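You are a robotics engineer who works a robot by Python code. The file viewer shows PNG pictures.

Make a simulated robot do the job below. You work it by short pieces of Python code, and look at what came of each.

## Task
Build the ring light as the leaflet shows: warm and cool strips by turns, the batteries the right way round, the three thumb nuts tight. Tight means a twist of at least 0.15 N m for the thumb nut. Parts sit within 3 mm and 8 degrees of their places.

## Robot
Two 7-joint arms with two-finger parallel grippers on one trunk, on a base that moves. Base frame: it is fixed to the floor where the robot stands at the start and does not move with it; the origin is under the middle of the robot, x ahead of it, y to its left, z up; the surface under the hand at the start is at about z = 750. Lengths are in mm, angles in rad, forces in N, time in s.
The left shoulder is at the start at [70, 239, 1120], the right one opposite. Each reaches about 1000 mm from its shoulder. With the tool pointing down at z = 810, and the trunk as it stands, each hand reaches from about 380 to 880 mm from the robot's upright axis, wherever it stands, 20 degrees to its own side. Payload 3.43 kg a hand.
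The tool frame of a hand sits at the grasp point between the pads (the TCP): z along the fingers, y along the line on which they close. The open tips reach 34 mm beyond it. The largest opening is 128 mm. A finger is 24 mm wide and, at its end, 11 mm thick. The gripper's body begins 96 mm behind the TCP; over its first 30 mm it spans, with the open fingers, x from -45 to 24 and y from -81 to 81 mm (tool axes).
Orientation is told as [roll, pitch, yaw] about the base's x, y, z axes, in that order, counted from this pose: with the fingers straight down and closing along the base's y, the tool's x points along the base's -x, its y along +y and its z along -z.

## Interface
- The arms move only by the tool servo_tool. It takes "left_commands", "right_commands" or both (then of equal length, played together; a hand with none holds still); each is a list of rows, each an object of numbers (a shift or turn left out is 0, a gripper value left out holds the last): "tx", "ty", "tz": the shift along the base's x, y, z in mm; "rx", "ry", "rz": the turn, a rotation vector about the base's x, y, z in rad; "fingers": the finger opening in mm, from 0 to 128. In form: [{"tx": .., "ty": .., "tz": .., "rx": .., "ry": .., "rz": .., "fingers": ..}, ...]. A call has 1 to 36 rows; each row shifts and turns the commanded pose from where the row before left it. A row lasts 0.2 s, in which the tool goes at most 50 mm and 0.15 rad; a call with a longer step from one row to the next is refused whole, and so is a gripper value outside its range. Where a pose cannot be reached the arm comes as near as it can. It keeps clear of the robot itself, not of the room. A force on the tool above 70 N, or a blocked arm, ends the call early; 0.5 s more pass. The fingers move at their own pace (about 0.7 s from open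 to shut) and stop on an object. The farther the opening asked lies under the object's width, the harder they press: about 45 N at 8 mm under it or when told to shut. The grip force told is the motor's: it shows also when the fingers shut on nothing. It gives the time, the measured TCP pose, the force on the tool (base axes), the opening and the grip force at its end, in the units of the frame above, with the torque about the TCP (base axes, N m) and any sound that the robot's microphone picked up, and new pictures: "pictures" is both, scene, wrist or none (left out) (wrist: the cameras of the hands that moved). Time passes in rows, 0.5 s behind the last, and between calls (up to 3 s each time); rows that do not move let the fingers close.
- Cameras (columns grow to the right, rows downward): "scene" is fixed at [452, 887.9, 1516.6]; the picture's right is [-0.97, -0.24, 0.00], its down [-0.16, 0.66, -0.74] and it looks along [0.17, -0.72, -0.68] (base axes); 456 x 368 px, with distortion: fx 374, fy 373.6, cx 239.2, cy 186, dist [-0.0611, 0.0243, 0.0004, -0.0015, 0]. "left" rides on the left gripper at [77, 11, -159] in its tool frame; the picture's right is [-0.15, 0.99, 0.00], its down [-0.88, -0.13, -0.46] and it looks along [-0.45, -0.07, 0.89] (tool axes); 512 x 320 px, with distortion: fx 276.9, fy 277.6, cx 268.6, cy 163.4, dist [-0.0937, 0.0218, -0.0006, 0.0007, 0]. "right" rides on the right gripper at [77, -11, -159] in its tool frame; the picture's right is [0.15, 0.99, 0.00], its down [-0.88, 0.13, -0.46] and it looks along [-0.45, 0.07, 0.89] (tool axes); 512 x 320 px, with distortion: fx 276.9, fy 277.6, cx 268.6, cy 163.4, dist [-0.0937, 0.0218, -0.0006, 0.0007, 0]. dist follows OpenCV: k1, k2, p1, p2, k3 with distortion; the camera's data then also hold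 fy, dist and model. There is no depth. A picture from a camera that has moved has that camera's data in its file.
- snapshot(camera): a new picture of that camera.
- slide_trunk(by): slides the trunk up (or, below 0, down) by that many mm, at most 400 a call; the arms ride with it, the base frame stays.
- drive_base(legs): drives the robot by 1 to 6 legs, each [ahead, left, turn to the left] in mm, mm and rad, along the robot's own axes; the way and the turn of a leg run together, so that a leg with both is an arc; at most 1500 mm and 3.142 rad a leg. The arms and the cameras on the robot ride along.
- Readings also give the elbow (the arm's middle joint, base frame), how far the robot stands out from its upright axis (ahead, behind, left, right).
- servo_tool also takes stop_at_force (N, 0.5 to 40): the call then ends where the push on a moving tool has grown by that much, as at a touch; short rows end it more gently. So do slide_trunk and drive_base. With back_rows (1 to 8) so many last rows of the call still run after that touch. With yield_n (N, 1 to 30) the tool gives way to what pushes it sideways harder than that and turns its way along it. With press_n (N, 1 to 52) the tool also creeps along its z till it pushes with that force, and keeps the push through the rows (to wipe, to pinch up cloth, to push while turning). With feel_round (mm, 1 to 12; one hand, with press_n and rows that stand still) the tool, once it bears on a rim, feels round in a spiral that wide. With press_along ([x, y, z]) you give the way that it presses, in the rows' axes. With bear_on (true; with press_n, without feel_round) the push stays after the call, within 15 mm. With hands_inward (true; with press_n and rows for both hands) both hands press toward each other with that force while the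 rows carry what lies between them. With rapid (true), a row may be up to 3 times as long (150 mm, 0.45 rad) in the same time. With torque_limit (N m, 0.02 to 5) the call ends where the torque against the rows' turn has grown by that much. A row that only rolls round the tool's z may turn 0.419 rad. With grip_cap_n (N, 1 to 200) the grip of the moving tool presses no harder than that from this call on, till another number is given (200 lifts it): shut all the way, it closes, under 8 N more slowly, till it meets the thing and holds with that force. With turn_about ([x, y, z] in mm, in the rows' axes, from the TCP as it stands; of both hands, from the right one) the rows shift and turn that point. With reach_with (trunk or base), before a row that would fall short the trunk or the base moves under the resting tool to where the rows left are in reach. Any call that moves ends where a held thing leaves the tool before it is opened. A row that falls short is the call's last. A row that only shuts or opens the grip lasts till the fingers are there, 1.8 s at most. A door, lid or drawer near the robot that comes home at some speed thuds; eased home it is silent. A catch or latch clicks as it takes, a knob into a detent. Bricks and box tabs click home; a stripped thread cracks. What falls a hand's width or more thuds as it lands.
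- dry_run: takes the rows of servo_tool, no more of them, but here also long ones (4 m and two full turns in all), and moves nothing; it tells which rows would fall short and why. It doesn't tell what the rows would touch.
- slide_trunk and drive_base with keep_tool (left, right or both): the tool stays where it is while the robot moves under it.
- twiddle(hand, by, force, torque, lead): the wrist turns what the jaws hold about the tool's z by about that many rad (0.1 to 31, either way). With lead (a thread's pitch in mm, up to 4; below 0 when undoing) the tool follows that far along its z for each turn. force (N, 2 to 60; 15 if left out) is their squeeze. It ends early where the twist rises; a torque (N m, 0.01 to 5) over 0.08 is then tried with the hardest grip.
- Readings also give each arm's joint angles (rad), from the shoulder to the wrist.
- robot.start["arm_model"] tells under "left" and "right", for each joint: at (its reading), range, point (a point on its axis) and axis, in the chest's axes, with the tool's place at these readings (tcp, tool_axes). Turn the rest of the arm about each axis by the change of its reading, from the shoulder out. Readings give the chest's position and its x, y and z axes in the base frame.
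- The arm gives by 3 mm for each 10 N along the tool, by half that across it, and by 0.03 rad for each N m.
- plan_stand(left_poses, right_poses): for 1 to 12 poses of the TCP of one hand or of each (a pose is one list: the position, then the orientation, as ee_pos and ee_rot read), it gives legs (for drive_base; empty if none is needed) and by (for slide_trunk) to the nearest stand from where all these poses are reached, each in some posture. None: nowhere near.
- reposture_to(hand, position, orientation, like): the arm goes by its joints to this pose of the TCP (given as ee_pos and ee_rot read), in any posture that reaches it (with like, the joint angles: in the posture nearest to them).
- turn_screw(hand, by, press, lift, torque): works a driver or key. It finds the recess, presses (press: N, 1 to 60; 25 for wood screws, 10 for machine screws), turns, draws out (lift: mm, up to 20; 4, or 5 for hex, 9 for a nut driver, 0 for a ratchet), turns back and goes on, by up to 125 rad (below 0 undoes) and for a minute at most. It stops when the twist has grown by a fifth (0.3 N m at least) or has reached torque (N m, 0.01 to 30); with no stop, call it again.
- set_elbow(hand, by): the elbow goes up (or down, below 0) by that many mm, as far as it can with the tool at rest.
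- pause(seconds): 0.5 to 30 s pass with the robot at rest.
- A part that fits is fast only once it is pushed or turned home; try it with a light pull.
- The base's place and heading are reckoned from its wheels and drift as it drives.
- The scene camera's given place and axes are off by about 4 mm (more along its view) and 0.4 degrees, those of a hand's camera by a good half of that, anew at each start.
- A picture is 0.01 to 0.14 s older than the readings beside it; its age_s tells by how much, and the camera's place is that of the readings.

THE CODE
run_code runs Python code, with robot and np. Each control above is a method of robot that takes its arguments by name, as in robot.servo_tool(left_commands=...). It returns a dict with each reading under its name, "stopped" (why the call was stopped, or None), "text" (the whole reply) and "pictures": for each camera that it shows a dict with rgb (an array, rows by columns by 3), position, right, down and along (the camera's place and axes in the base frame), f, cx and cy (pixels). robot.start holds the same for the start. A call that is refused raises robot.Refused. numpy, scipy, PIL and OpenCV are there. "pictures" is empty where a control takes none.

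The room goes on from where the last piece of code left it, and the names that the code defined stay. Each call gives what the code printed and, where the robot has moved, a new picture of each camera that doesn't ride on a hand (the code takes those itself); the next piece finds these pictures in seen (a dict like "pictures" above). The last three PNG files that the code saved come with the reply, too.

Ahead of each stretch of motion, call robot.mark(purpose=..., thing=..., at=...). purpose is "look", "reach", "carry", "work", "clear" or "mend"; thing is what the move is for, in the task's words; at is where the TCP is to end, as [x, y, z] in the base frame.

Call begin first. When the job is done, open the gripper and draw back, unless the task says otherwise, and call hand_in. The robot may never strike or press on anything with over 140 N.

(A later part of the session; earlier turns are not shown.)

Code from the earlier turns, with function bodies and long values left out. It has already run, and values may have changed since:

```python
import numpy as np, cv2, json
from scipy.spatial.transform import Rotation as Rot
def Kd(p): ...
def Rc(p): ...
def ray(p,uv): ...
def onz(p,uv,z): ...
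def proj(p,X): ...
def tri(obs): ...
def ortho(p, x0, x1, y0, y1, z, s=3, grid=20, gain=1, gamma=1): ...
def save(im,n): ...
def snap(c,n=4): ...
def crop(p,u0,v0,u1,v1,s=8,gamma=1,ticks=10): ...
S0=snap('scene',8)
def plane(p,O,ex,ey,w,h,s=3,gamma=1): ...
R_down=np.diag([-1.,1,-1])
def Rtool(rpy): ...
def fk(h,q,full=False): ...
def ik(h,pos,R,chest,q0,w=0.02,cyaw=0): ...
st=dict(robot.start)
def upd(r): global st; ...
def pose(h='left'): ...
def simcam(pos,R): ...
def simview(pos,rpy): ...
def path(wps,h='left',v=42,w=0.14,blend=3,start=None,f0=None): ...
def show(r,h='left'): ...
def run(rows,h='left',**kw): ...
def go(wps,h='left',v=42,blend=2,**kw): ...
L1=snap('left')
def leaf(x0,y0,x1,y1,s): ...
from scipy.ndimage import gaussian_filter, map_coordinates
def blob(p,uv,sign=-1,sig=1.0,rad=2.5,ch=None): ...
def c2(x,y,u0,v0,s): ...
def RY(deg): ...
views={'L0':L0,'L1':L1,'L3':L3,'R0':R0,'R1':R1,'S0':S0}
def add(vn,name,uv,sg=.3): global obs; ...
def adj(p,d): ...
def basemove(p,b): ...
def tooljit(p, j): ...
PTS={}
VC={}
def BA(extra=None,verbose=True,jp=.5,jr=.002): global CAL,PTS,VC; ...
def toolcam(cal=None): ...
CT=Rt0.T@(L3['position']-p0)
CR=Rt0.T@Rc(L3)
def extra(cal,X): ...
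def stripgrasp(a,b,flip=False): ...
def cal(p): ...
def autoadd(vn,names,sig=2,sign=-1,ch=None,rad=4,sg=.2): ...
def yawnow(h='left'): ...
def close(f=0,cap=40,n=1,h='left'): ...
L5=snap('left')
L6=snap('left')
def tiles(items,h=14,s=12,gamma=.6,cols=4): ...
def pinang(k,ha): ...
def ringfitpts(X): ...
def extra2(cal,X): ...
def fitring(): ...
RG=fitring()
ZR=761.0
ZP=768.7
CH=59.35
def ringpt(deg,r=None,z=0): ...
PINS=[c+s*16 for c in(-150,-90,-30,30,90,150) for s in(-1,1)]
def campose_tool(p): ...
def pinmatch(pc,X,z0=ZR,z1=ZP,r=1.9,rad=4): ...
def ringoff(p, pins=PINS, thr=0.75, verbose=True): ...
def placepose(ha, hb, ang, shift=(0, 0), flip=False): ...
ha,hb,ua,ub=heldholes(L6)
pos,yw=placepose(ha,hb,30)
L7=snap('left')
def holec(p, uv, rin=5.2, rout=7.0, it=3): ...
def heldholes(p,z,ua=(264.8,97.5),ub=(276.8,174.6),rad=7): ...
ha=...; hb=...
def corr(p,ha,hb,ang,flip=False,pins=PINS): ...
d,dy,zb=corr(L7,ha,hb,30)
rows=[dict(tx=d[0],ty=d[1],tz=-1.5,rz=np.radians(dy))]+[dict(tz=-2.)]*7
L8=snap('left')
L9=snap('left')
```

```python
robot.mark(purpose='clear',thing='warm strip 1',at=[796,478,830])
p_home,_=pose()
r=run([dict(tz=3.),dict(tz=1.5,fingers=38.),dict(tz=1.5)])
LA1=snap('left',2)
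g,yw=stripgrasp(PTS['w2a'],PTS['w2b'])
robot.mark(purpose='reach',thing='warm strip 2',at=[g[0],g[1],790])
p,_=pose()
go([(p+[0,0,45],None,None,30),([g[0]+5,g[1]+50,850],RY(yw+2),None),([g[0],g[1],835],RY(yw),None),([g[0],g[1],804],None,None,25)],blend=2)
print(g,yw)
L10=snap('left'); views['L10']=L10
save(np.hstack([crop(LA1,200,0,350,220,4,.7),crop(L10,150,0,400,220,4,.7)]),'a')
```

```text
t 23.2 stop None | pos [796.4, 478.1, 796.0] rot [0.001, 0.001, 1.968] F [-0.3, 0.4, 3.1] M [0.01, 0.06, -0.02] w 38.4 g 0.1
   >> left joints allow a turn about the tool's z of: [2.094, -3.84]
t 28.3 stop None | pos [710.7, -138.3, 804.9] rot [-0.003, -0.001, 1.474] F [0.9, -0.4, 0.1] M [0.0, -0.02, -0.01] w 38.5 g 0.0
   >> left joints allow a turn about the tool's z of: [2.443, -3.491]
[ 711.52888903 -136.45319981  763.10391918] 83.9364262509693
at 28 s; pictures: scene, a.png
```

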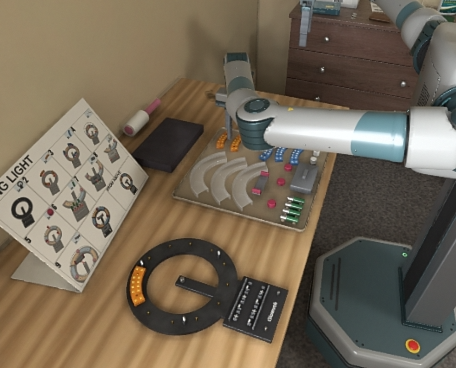

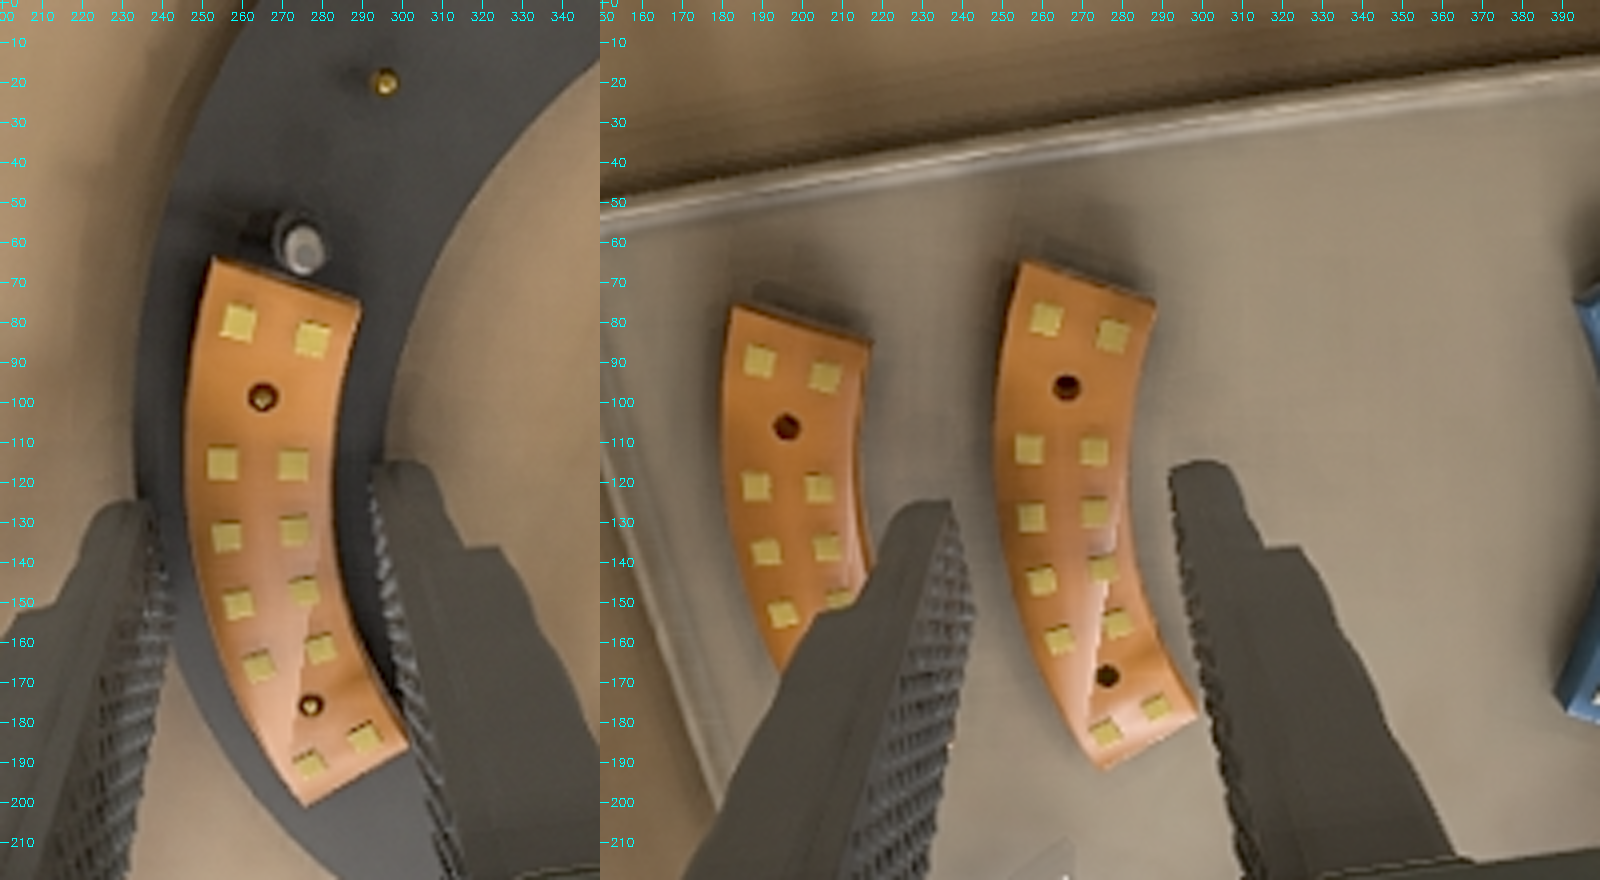

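```python
X=onz(VC['L4'],(476,31.5),762.8); zz=np.arange(745,763,.1); e=[np.linalg.norm(proj(VC['L4'],[*X[:2],z])-(467.5,31.5)) for z in zz]; print('floor',zz[np.argmin(e)],min(e))
autoadd('L10',['w3a','w2a','w2b'],sig=2.3)
ZS=762.9
def pick_strip(p,key,flip=False,zg=792.0):
    pc=cal(p); a=holec(p,blob(p,proj(pc,PTS[key+'a']),sig=2.3,rad=5)); b=holec(p,blob(p,proj(pc,PTS[key+'b']),sig=2,rad=5),4.5,6.2)
    A,B=onz(pc,a,ZS),onz(pc,b,ZS); g,yw=stripgrasp(A,B,flip); tp,TR=campose_tool(p)
    cy=np.degrees(Rot.from_matrix(TR@R_down).as_euler('xyz')[2]); d=g[:2]-tp[:2]; dz=zg-(tp[2]+pose()[0][2])/2
    print('pick',d.round(2),round(yw-cy,2),round(dz,1),'chord',np.linalg.norm(A-B).round(2))
    rz=np.radians(yw-cy)
    return run([dict(tx=d[0]*.7,ty=d[1]*.7,tz=dz*.4,rz=rz),dict(tx=d[0]*.3,ty=d[1]*.3,tz=dz*.4),dict(tz=dz*.2),dict(fingers=0.)],grip_cap_n=40)
r=pick_strip(L10,'w2')
L11=snap('left'); zt=(campose_tool(L11)[0][2]+pose()[0][2])/2-ZS; print(zt)
ha,hb=heldholes(L11,zt)
save(crop(L11,150,40,400,240,5),'a')
```

```text
floor 753.5000000000019 0.4096196432562933
w3a [197.1 104.1] [-0.7  2.2]
w2a [266.9  94.1] [-0.5  2.2]
w2b [277.3 166.4] [-0.7  2.4]
pick [0.74 2.28] -0.86 -13.1 chord 59.39
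t 29.8 stop None | pos [712.7, -133.2, 790.7] rot [0.0, 0.0, 1.456] F [0.5, -0.8, 0.5] M [-0.07, -0.01, 0.03] w 25.5 g 40.3
   >> left joints allow a turn about the tool's z of: [2.443, -3.491]
28.361046149496246
held [32.26  4.16 28.36] [-26.97   2.98  28.36] chord 59.24
at 30 s; pictures: scene, a.png
```

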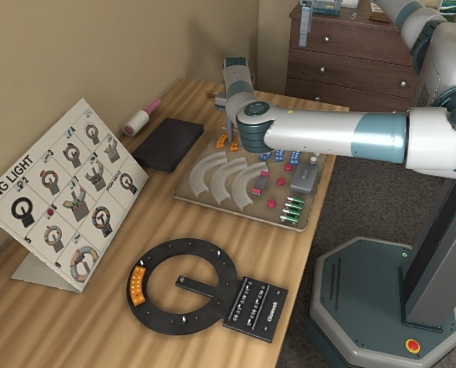

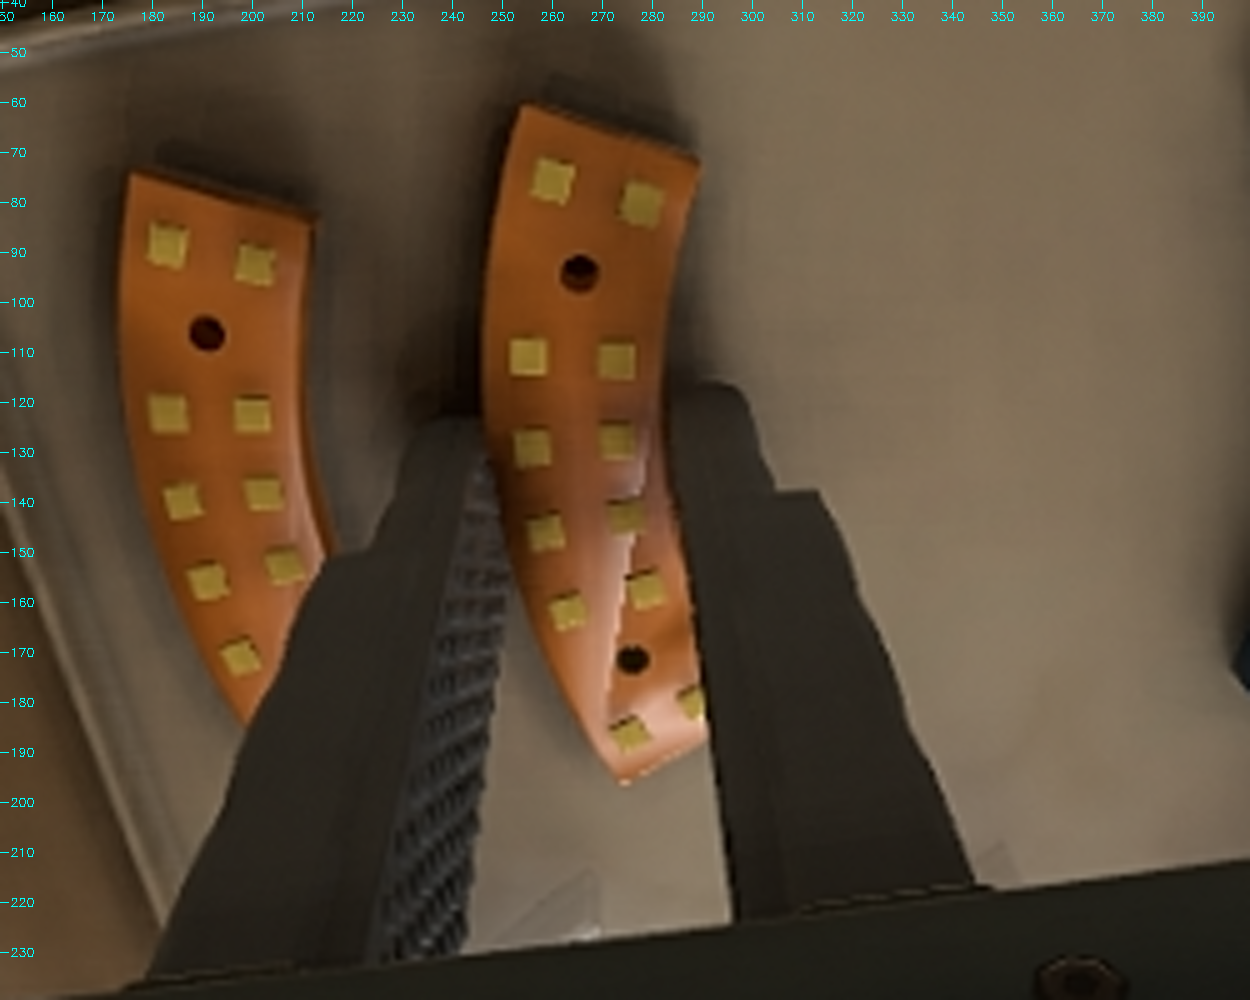

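```python
TH=9.0
def carry_strip(name,ang,ha,hb,flip=False,yawpref=None,via=None):
    pos,yw=placepose(ha,hb,ang,flip=flip)
    if yw>320: yw-=360
    z=ZP+ha[2]+TH+3.0
    robot.mark(purpose='carry',thing=name,at=[pos[0],pos[1],ZR+ha[2]+TH])
    p,_=pose(); y0=yawnow()%360
    if y0>320:y0-=360
    a=p+[0,0,42]; b=np.array([*pos,z+38]); m1=a+(b-a)*.12; m1[2]=856; m2=a+(b-a)*.9; m2[2]=858
    mm=(m1+m2)/2
    return go([(a,None,None,30),(m1,RY(y0+(yw-y0)*.1),None),(mm,RY(y0+(yw-y0)*.52),None),(m2,RY(y0+(yw-y0)*.95),None),(b,RY(yw),None),([*pos,z],None,None,20)],blend=2)
carry_strip('warm strip 2',-90,ha,hb)
Lp=snap('left'); ha,hb=heldholes(Lp,zt); d,dy,zb=corr(Lp,ha,hb,-90)
save(crop(Lp,0,0,512,240,3,.7,ticks=20),'a')
```

```text
t 33.8 stop None | pos [686.7, 330.3, 808.4] rot [0.004, 0.003, -0.104] F [0.5, 0.3, -0.8] M [0.04, -0.01, -0.02] w 25.1 g 39.7
   >> left joints allow a turn about the tool's z of: [0.524, -5.411]
held [32.13  4.07 28.36] [-26.92   2.88  28.36] chord 59.06
Traceback (most recent call last):
  File "code26", line 14, in <module>
    Lp=snap('left'); ha,hb=heldholes(Lp,zt); d,dy,zb=corr(Lp,ha,hb,-90)
                                                     ~~~~^^^^^^^^^^^^^^
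  File "code22", line 17, in corr
    pos,yw=placepose(ha,hb,ang,sh,flip); tp,TR=campose_tool(p)
           ~~~~~~~~~^^^^^^^^^^^^^^^^^^^
  File "code21", line 35, in placepose
    A=ringpt(ang-16)[:2]+shift;B=ringpt(ang+16)[:2]+shift
      ~~~~~~~~~~~~~~~~~~^~~~~~
ValueError: operands could not be broadcast together with shapes (2,) (0,)
at 34 s; pictures: scene
```

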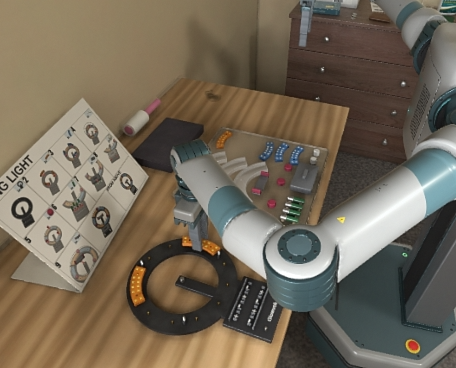

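```python
ringoff(Lp,thr=0)
def overlay(p,X,u0=0,v0=0,u1=512,v1=240,s=3,gamma=.7,col=(0,255,0),pc=None,ticks=20):
    im=crop(p,u0,v0,u1,v1,s,gamma,ticks=ticks)
    for u in proj(pc or cal(p),np.array(X)).reshape(-1,2):
        if abs(u).max()<2000: cv2.circle(im,(int((u[0]-u0+.5)*s),int((u[1]-v0+.5)*s)),1,col,-1)
    return im
save(overlay(Lp,[ringpt(a,z=z) for a in PINS for z in(ZR,ZP)]),'a')
```

```text
pin -134 [295.1  15. ] shift [ 0.53 -2.81] q 0.62
  pin -106 [265.   88.4] shift [ 2.82 -0.6 ] q 0.67
  pin -74 [274.9 161.7] shift [-2.75  3.68] q 0.22
  pin -46 [310.3 203.5] shift [ 3.52 -3.55] q 0.54
  pin 46 [481.6 182.5] shift [-3.67 -4.06] q 0.27
at 34 s; pictures: a.png
```

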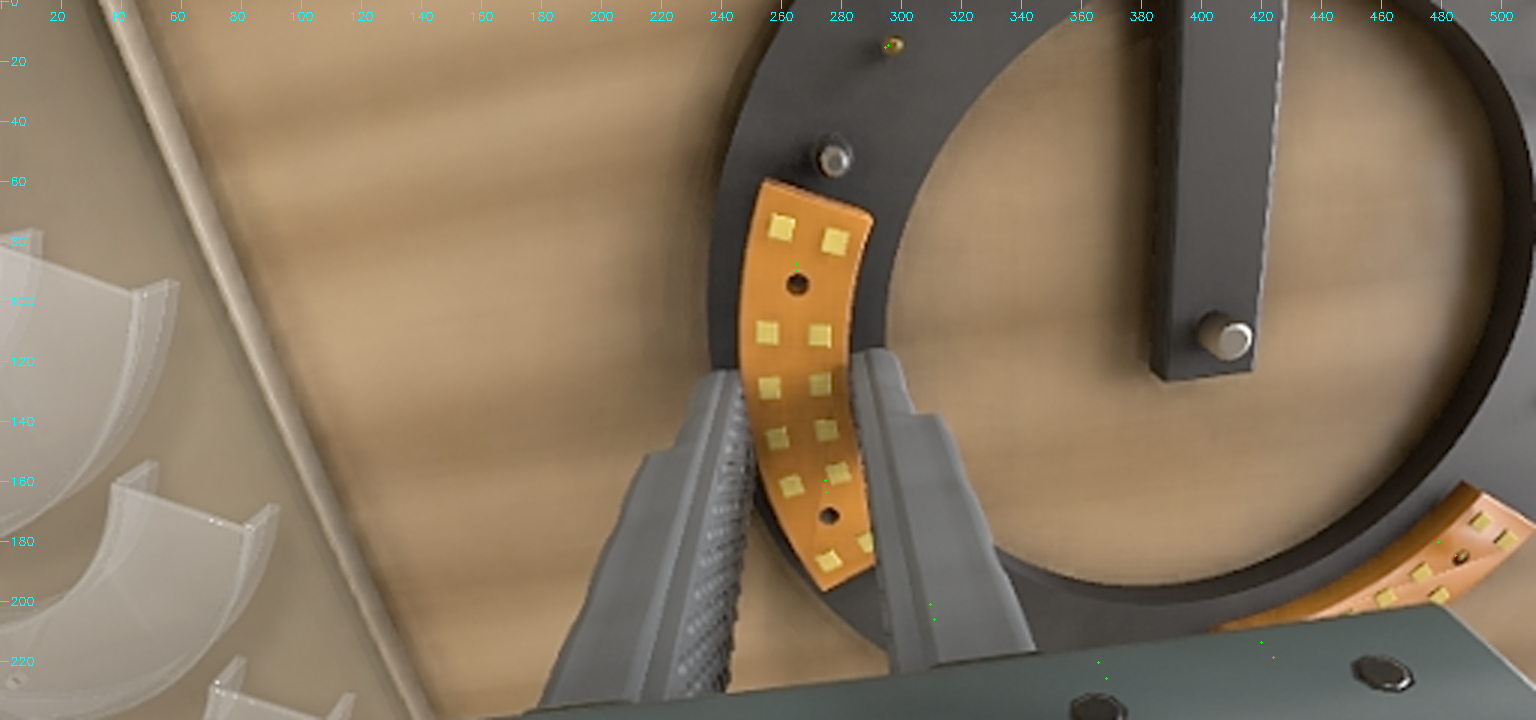

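```python
def samp(p,u): return cv2.remap(np.asarray(p['rgb'],np.float32),u[...,0].astype(np.float32),u[...,1].astype(np.float32),cv2.INTER_LINEAR,borderValue=(np.nan,)*3)
def goldpin(p,u,rad=6):
    u=np.array(u,float); a=np.arange(-rad*4,rad*4+1)/4; U,V=np.meshgrid(a,a)
    for _ in range(3):
        im=samp(p,np.stack([U+u[0],V+u[1]],-1)); s=(im[...,0]-im[...,2])/(im.sum(2)+20); s=np.nan_to_num(s); w=np.clip((s-np.median(s)-.04)/.1,0,1)*(np.hypot(U,V)<rad)
        u=u+[np.sum(w*U)/w.sum(),np.sum(w*V)/w.sum()]
    return u
def edges(p,R0,inner,pc=None,win=5):
    # top edge of the ring against the wood, where that edge is the silhouette
    pc=pc or cal(p); out=[]; cp=pc['position'][:2]
    for a in np.arange(-180,180,3.):
        if abs(a)>150: continue
        n=(ringpt(a,1)-ringpt(a,0))[:2]*(-1 if inner else 1); X=ringpt(a,R0,ZR)
        if (X[:2]-cp)@n<3: continue
        t=np.arange(-win,win+.01,.1); P=X+np.c_[t[:,None]*n,0*t]; u=proj(pc,P)
        if u.min()<2 or u[:,0].max()>509 or u[:,1].max()>200: continue
        im=samp(p,u[None])[0]; s=(im[:,0]-im[:,2])/(im.sum(1)+10); L=im.mean(1)
        if not(s[:15].mean()<.05 and .11<s[-15:].mean()<.3 and L[-15:].mean()>L[:15].mean()+15 and L[-15:].std()<8 and L[:15].std()<6): continue
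        gdt=np.gradient(gaussian_filter(im[:,0],4)); i=np.argmax(gdt); out.append((a,*n,t[i]))
    return np.array(out).reshape(-1,4)
for nm,p,pc in [('L6',L6,VC['L6']),('L7',L7,None),('Lp',Lp,None)]:
    for R0,inn in((83.5,True),(131.5,False)):
        e=edges(p,R0,inn,pc)
        print(nm,R0,len(e),[(int(a),round(t,1)) for a,_,_,t in e[::2]])
pc=cal(Lp); u=goldpin(Lp,proj(pc,ringpt(-134,z=766))); print(u,onz(pc,u,766)-ringpt(-134,z=766))
pc=cal(L7); u=goldpin(L7,proj(pc,ringpt(-14,z=766))); print(u,onz(pc,u,766)-ringpt(-14,z=766))
save(tiles([(Lp,(297,15)),(Lp,(277,53)),(Lp,(409,112)),(Lp,(486,185)),(L7,(297,15)),(L7,(277,53)),(L7,(409,112)),(L8,(275,60))],s=13),'a')
```

```text
L6 83.5 18 [(-36, np.float64(-1.7)), (-30, np.float64(-1.7)), (-24, np.float64(-1.7)), (-15, np.float64(-1.6)), (-9, np.float64(-1.8)), (-3, np.float64(-1.5)), (3, np.float64(-1.6)), (21, np.float64(-1.7)), (27, np.float64(3.4))]
L6 131.5 8 [(-3, np.float64(3.2)), (6, np.float64(-1.6)), (12, np.float64(-1.4)), (18, np.float64(-1.4))]
L7 83.5 19 [(-30, np.float64(-0.8)), (-24, np.float64(-0.7)), (-18, np.float64(-0.7)), (-12, np.float64(-0.6)), (-6, np.float64(-0.7)), (0, np.float64(-0.8)), (6, np.float64(-0.6)), (12, np.float64(-0.8)), (18, np.float64(-0.8)), (24, np.float64(-0.8))]
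L7 131.5 3 [(21, np.float64(-2.3)), (27, np.float64(-2.1))]
Lp 83.5 19 [(-150, np.float64(-0.8)), (-144, np.float64(-0.8)), (-138, np.float64(-0.8)), (-132, np.float64(-0.6)), (-126, np.float64(-0.6)), (-120, np.float64(-0.6)), (-114, np.float64(-0.6)), (-108, np.float64(-0.5)), (-102, np.float64(-0.4)), (-96, np.float64(-0.4))]
Lp 131.5 1 [(-123, np.float64(2.2))]
[296.89318734  14.62468511] [0.07198176 1.0764484  0.        ]
[296.37527412  16.36754818] [-0.9152006  -0.11165032  0.        ]
at 34 s; pictures: a.png
```

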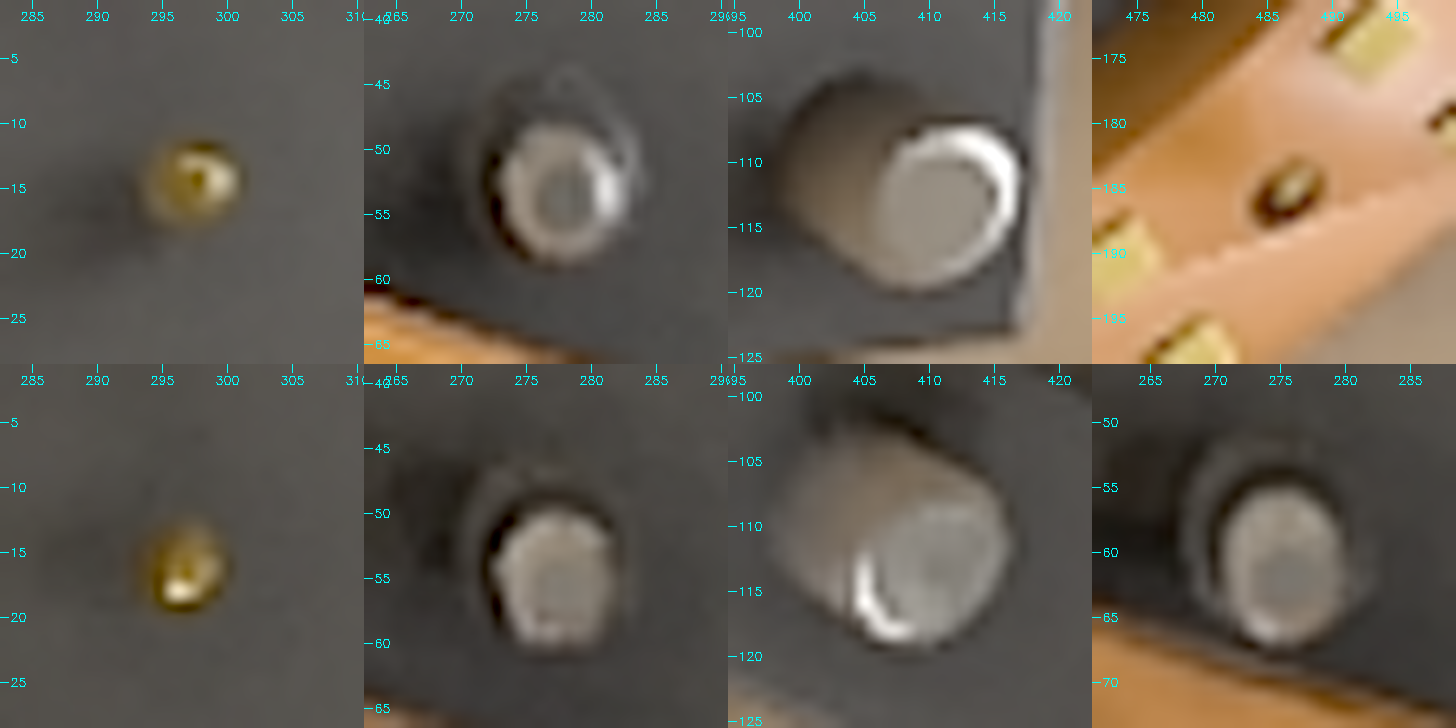

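```python
RI,RO=85.1,130.1; ZR=761.5
def corr(p,ha,hb,ang,flip=False,mode='pin',ref=None):
    pc=cal(p); ra=ref if ref is not None else (ang+44 if flip else ang-44)
    if mode=='pin': z=766; u=goldpin(p,proj(pc,ringpt(ra,z=z)))
    else: z=770.3; u=holec(p,blob(p,proj(pc,ringpt(ra,z=z)),sig=3,rad=4,ch=[1,0,0] if mode=='warm' else [0,0,1]))
    sh=(onz(pc,u,z)-ringpt(ra,z=z))[:2]
    e=edges(p,RI,True); res=e[:,3]-e[:,1:3]@sh
    print('ref',u.round(1),'shift',sh.round(2),'edge resid',[(int(a),float(round(x,1))) for a,x in zip(e[::3,0],res[::3])])
    pos,yw=placepose(ha,hb,ang,sh,flip); tp,TR=campose_tool(p)
    mid=tp+TR@((ha+hb)/2+[0,0,TH]); want=(ringpt(ang-16)+ringpt(ang+16))[:2]/2+sh
    cy=np.degrees(Rot.from_matrix(TR@R_down).as_euler('xyz')[2]); d=want-mid[:2]; dy=(yw-cy+180)%360-180
    print('correction',d.round(2),'yaw',round(dy,2),'bottom z',mid[2].round(1)); return d,dy,mid[2]
d,dy,zb=corr(Lp,ha,hb,-90)
def insert(d,dy,depth,F=6):
    n=int(np.ceil((depth-1)/2.5))
    return run([dict(tx=d[0],ty=d[1],tz=-1.,rz=np.radians(dy))]+[dict(tz=-(depth-1)/n)]*n,stop_at_force=F)
r=insert(d,dy,zb-ZR+4.5,8)
Lq=snap('left'); corr(Lq,ha,hb,-90)
save(crop(Lq,150,0,400,240,5,.7),'a')
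```

```text
ref [296.9  14.6] shift [0.07 1.08] edge resid [(-150, 0.2), (-141, -0.0), (-132, 0.1), (-123, 0.1), (-114, -0.1), (-105, -0.0), (-96, 0.0)]
correction [-0.6   0.75] yaw 0.05 bottom z 771.6
t 36.0 stop stopped in row 7 (left hand): the force on the tool changed by as much as was asked; the commanded pose now lies on the row's line, as far along as the tool got | pos [686.6, 331.4, 799.5] rot [-0.003, 0.0, -0.104] F [0.8, -1.0, 1.0] M [0.03, 0.0, 0.0] w 25.1 g 39.9
   >> left joints allow a turn about the tool's z of: [0.524, -5.411]
   >> stopped in row 7 (left hand): the force on the tool changed by as much as was asked; the commanded pose now lies on the row's line, as far along as the tool got
ref [297.9  14.9] shift [-0.72  0.27] edge resid [(-150, -0.1), (-141, -0.1), (-132, -0.1), (-123, -0.0), (-114, -0.2), (-105, -0.4)]
correction [-0.21  0.4 ] yaw 0.09 bottom z 762.1
at 36 s; pictures: scene, a.png
```

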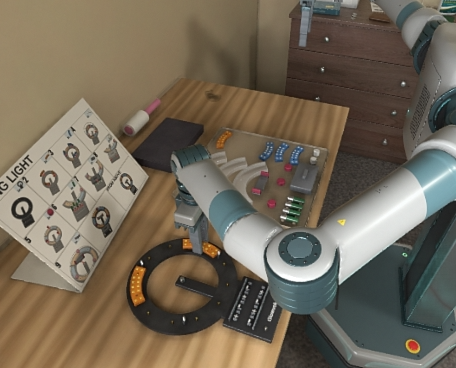

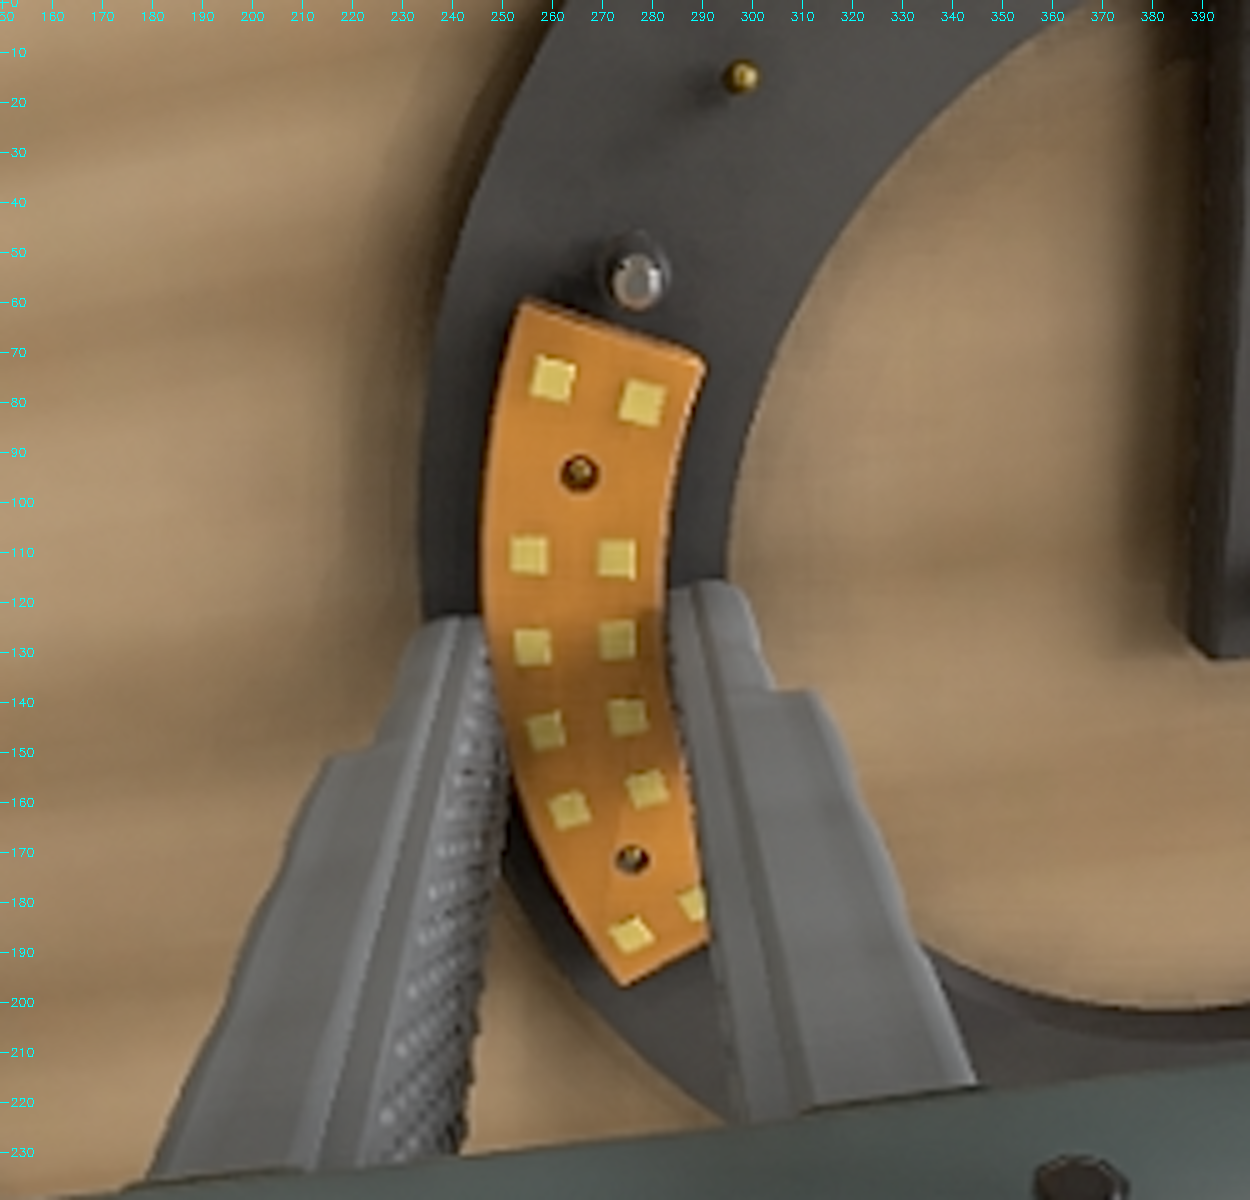

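```python
robot.mark(purpose='work',thing='warm strip 2',at=[686.6,331.4,797])
r=run([dict(tz=-1.5)]*5+[{},{}],stop_at_force=22)
Lr=snap('left'); heldholes(Lr,zt)
save(np.hstack([crop(Lq,225,0,325,210,6,.7),crop(Lr,225,0,325,210,6,.7)]),'a')
```

```text
t 37.5 stop None | pos [686.5, 331.4, 799.4] rot [-0.001, -0.002, -0.104] F [1.2, -0.1, 16.9] M [0.06, 0.12, -0.01] w 25.1 g 39.1
   >> left joints allow a turn about the tool's z of: [0.524, -5.411]
held [31.99  4.02 28.36] [-27.18   2.83  28.36] chord 59.18
at 38 s; pictures: scene, a.png
```

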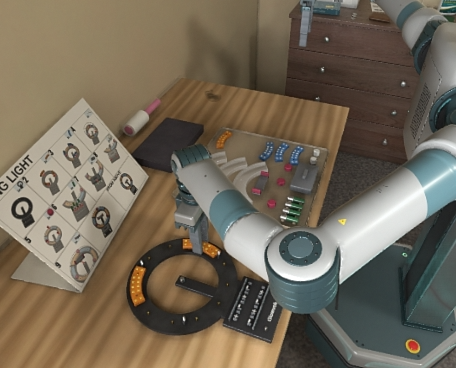

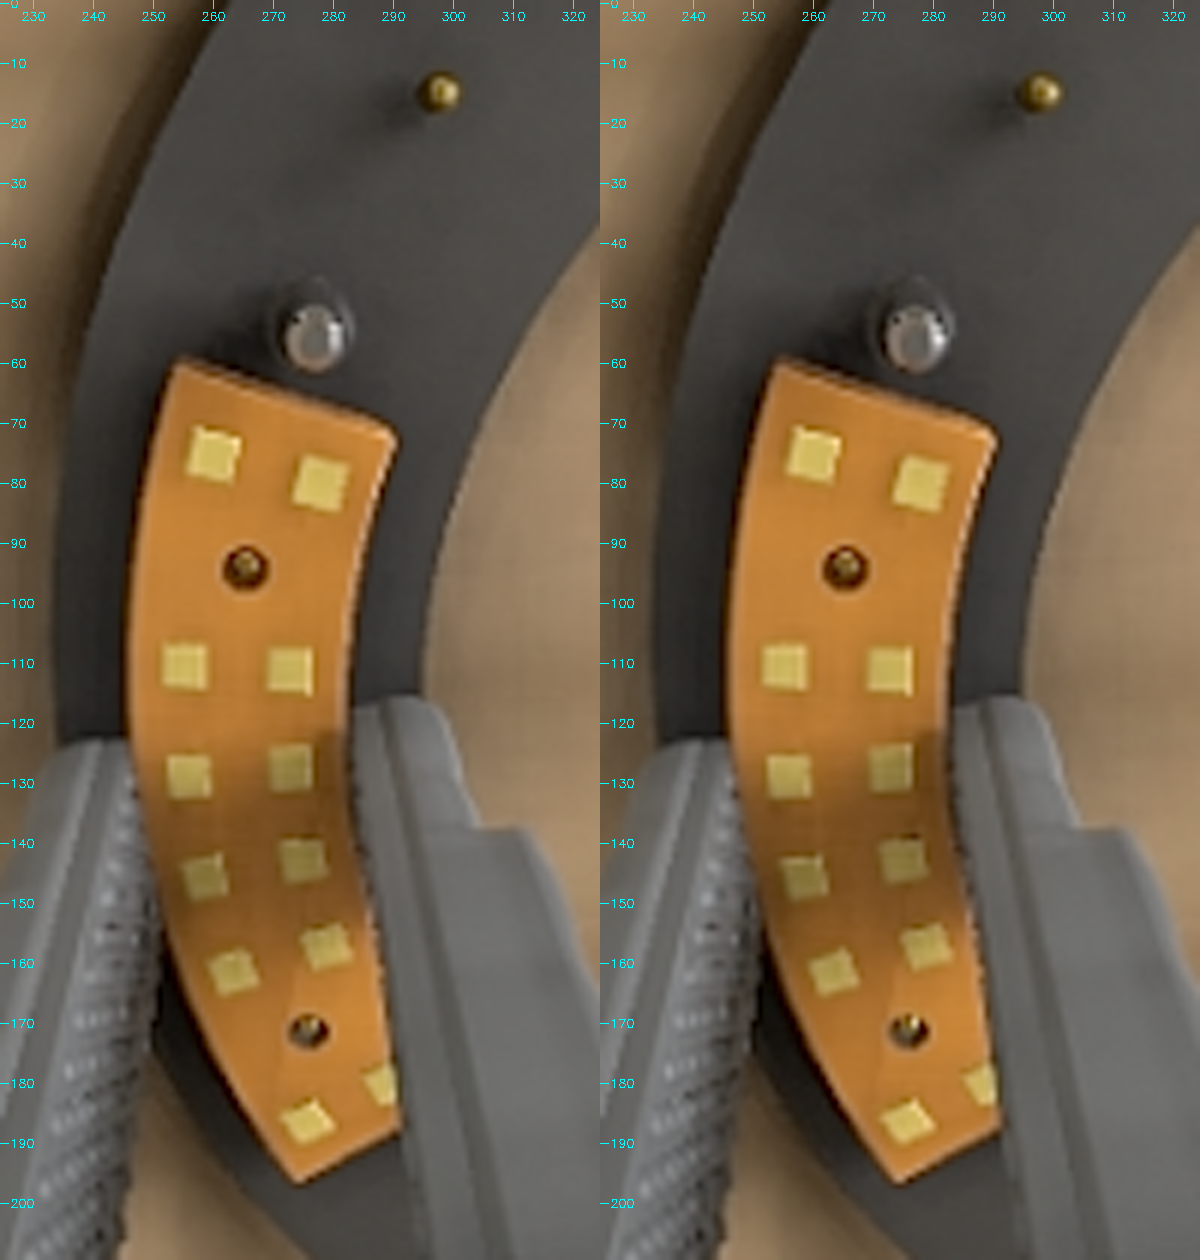

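```python
save(tiles([(L9,(418,118)),(Lr,(418,115)),(L9,(296,19)),(Lr,(297,15)),(L9,(265,97)),(Lr,(265,94)),(L9,(277,175)),(Lr,(276,171))],s=13),'a')
save(np.vstack([crop(L9,200,0,512,220,4,.7,20),crop(Lr,200,0,512,220,4,.7,20)]),'b')
```

```text
at 38 s; pictures: a.png, b.png
```

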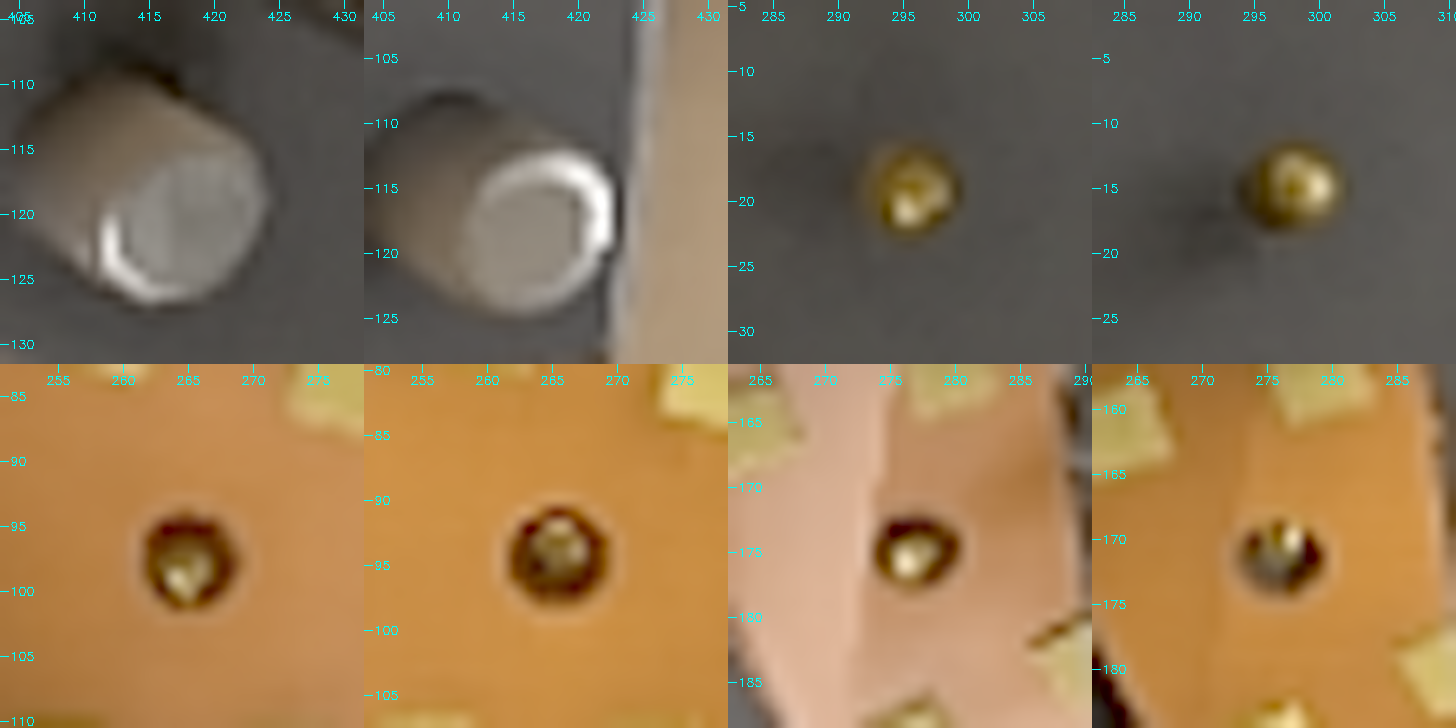

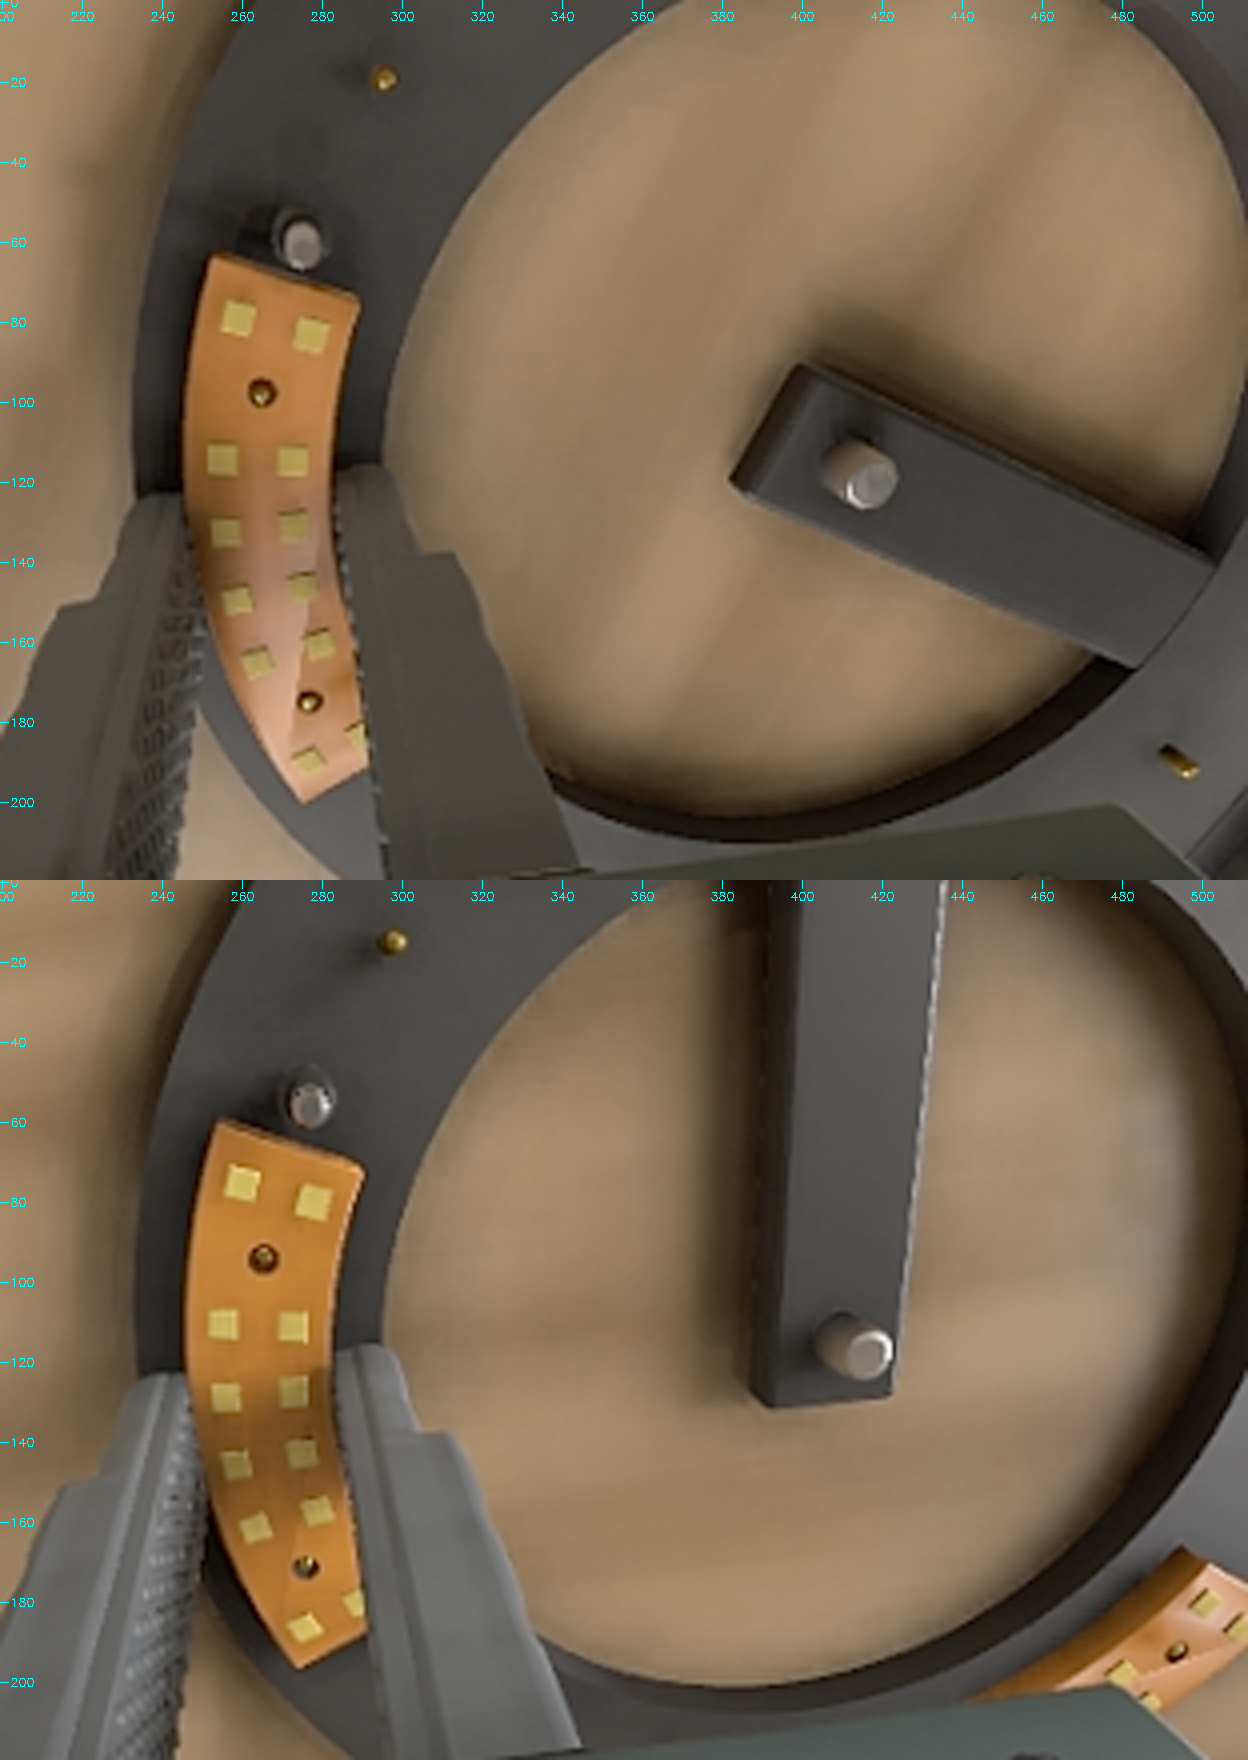

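```python
tc=toolcam()
def hfit(upin,upost,dpost):
    zs=np.arange(20,50,.05); d=[np.linalg.norm((onz(tc,upin,z-5)-onz(tc,upost,z-dpost))[:2]) for z in zs]; return zs[np.argmin(abs(np.array(d)-RG[3]))]
X,res=tri([(VC['L6'],(390.0,102.2)),(cal(Lp),(411.3,113.5)),(cal(L7),(410.2,113.3)),(cal(L9),(417.7,121.2)),(cal(Lr),(417.3,118.5))]); print('post top',X,res)
for nm,a,b in [('L9',(295.6,19.3),(417.7,121.2)),('Lr',(297.7,14.9),(417.3,118.5)),('L7',(296.4,16.4),(410.2,113.3)),('Lp',(296.9,14.6),(411.3,113.5))]:
    print(nm,hfit(a,b,X[2]-ZR))
for p in (L9,Lr):
    e=edges(p,RI,True,win=4); print(len(e))
```

```text
post top [697.74463232 437.78519005 771.39496159] [[0.3, 0.9], [-1.1, -1.2], [-1.2, 0.4], [0.8, -0.5], [0.1, 1.7]]
L9 33.9500000000002
Lr 36.050000000000225
L7 48.650000000000404
Lp 46.45000000000037
15
19
at 38 s; pictures: none, as the robot has not moved
```

```python
ZR=762.0;TH=7.5;ZP=769.6
def unload(): return float(np.clip(st['left_force'][2]*0.40-.3,0,12))
def release(name,opening,up=40):
    p,_=pose(); robot.mark(purpose='clear',thing=name,at=list(p+[0,0,up]))
    u=unload(); return run(([dict(tz=u)] if u>.8 else [])+[dict(fingers=float(opening))])
def travel(tgt,yw,f=None,up=42,zt=852,down=40,vd=22,extra_rows=[],**kw):
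    p,_=pose(); y0=yawnow()%360
    if y0>320:y0-=360
    tgt=np.array(tgt,float); a=p+[0,0,up]; b=tgt+[0,0,down]; m1=a+(b-a)*.12; m1[2]=max(zt,m1[2]); m2=a+(b-a)*.9; m2[2]=max(zt,m2[2]); mm=(m1+m2)/2
    rows=path([(a,None,None,30),(m1,RY(y0+(yw-y0)*.1),None),(mm,RY(y0+(yw-y0)*.52),f),(m2,RY(y0+(yw-y0)*.95),None),(b,RY(yw),None),(tgt,None,None,vd)],blend=2)
    return run(rows+extra_rows,**kw)
def grab_strip(name,key,flip=False):
    g,yw=stripgrasp(PTS[key+'a'],PTS[key+'b'],flip); g[2]=791.8
    robot.mark(purpose='reach',thing=name,at=list(g))
    travel(g,yw,extra_rows=[dict(fingers=0.)],grip_cap_n=40)
    p=snap('left'); zt=(campose_tool(p)[0][2]+pose()[0][2])/2-ZS
    return p,zt
def heldz(p,zt,flip=False):
    ua,ub=((255,99.5),(268,176)) if flip else ((264.8,97.5),(276.8,174.6))
    A,B=heldholes(p,zt,ua,ub); z2=zt+(59.4-np.linalg.norm(A-B))/59.4*187*.65; print('z',round(zt,1),'->',round(z2,1))
    return (*heldholes(p,z2,ua,ub),z2)
release('warm strip 2',38)
Lg,zt=grab_strip('warm strip 3','w3')
ha,hb,zt=heldz(Lg,zt)
save(crop(Lg,150,40,400,240,5),'a')
```

```text
t 38.8 stop None | pos [686.1, 331.4, 798.5] rot [-0.001, 0.0, -0.104] F [0.0, 0.1, 0.1] M [-0.02, -0.05, -0.01] w 38.1 g 0.0
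   >> left joints allow a turn about the tool's z of: [0.524, -5.411]
t 43.6 stop None | pos [762.4, -144.2, 791.5] rot [0.001, 0.002, 1.455] F [-0.9, 0.4, 1.1] M [-0.02, 0.04, -0.01] w 25.1 g 39.5
   >> left joints allow a turn about the tool's z of: [2.269, -3.665]
held [28.22  2.76 28.77] [-30.96   4.32  28.77] chord 59.2
z 28.8 -> 29.2
held [28.12  2.74 29.18] [-31.19   4.3   29.18] chord 59.33
at 44 s; pictures: scene, a.png
```

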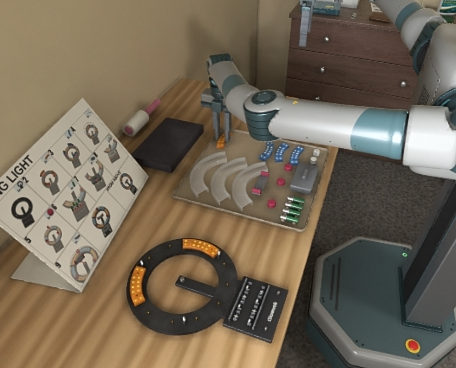

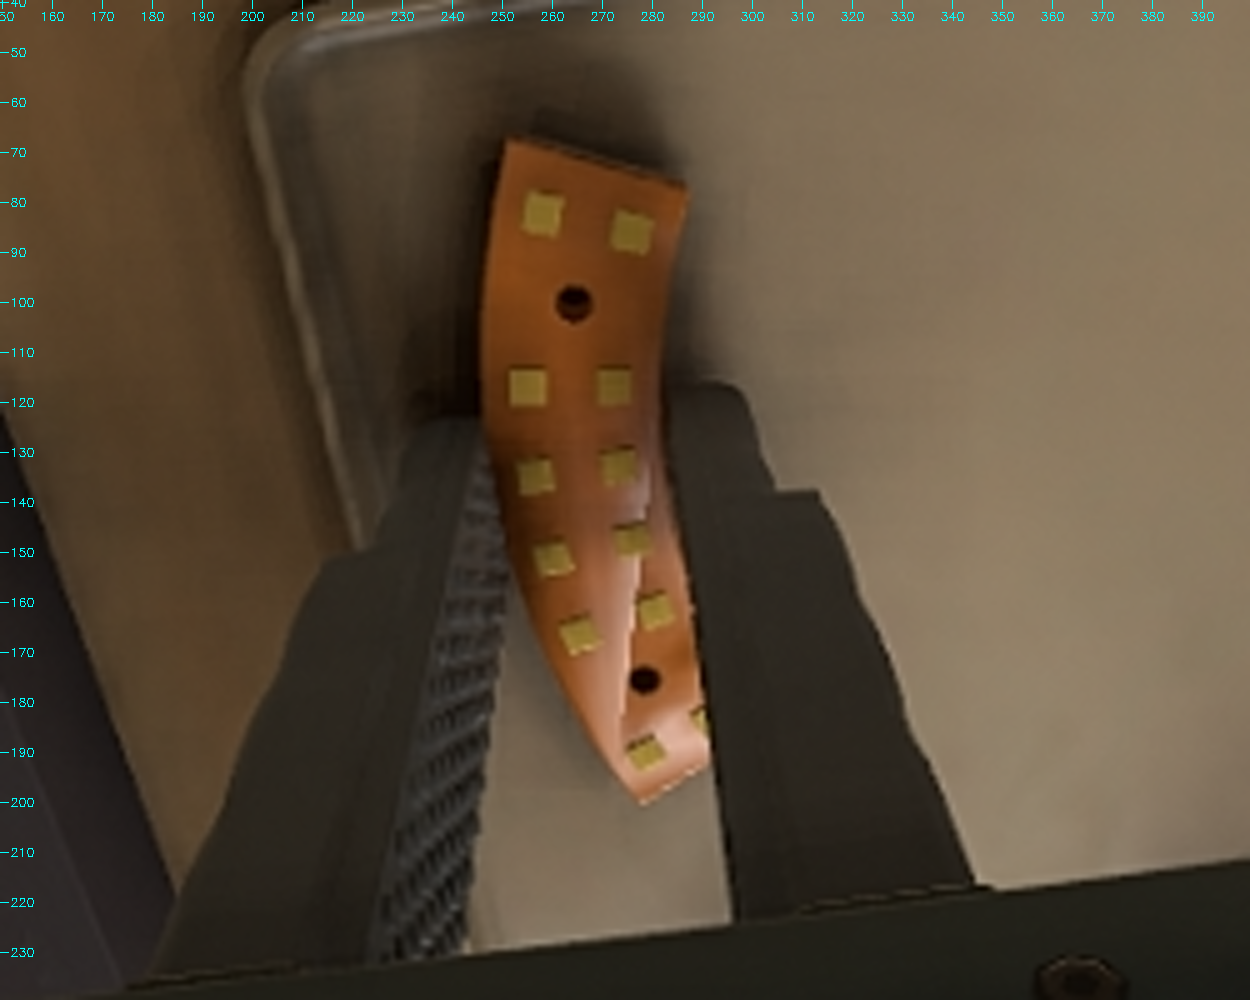

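```python
save(crop(L1,320,15,440,115,11,.6),'a')
save(crop(S0,210,265,300,350,12,.6),'b')
save(crop(L6,420,130,512,230,11,.6),'c')
```

```text
at 44 s; pictures: a.png, b.png, c.png
```

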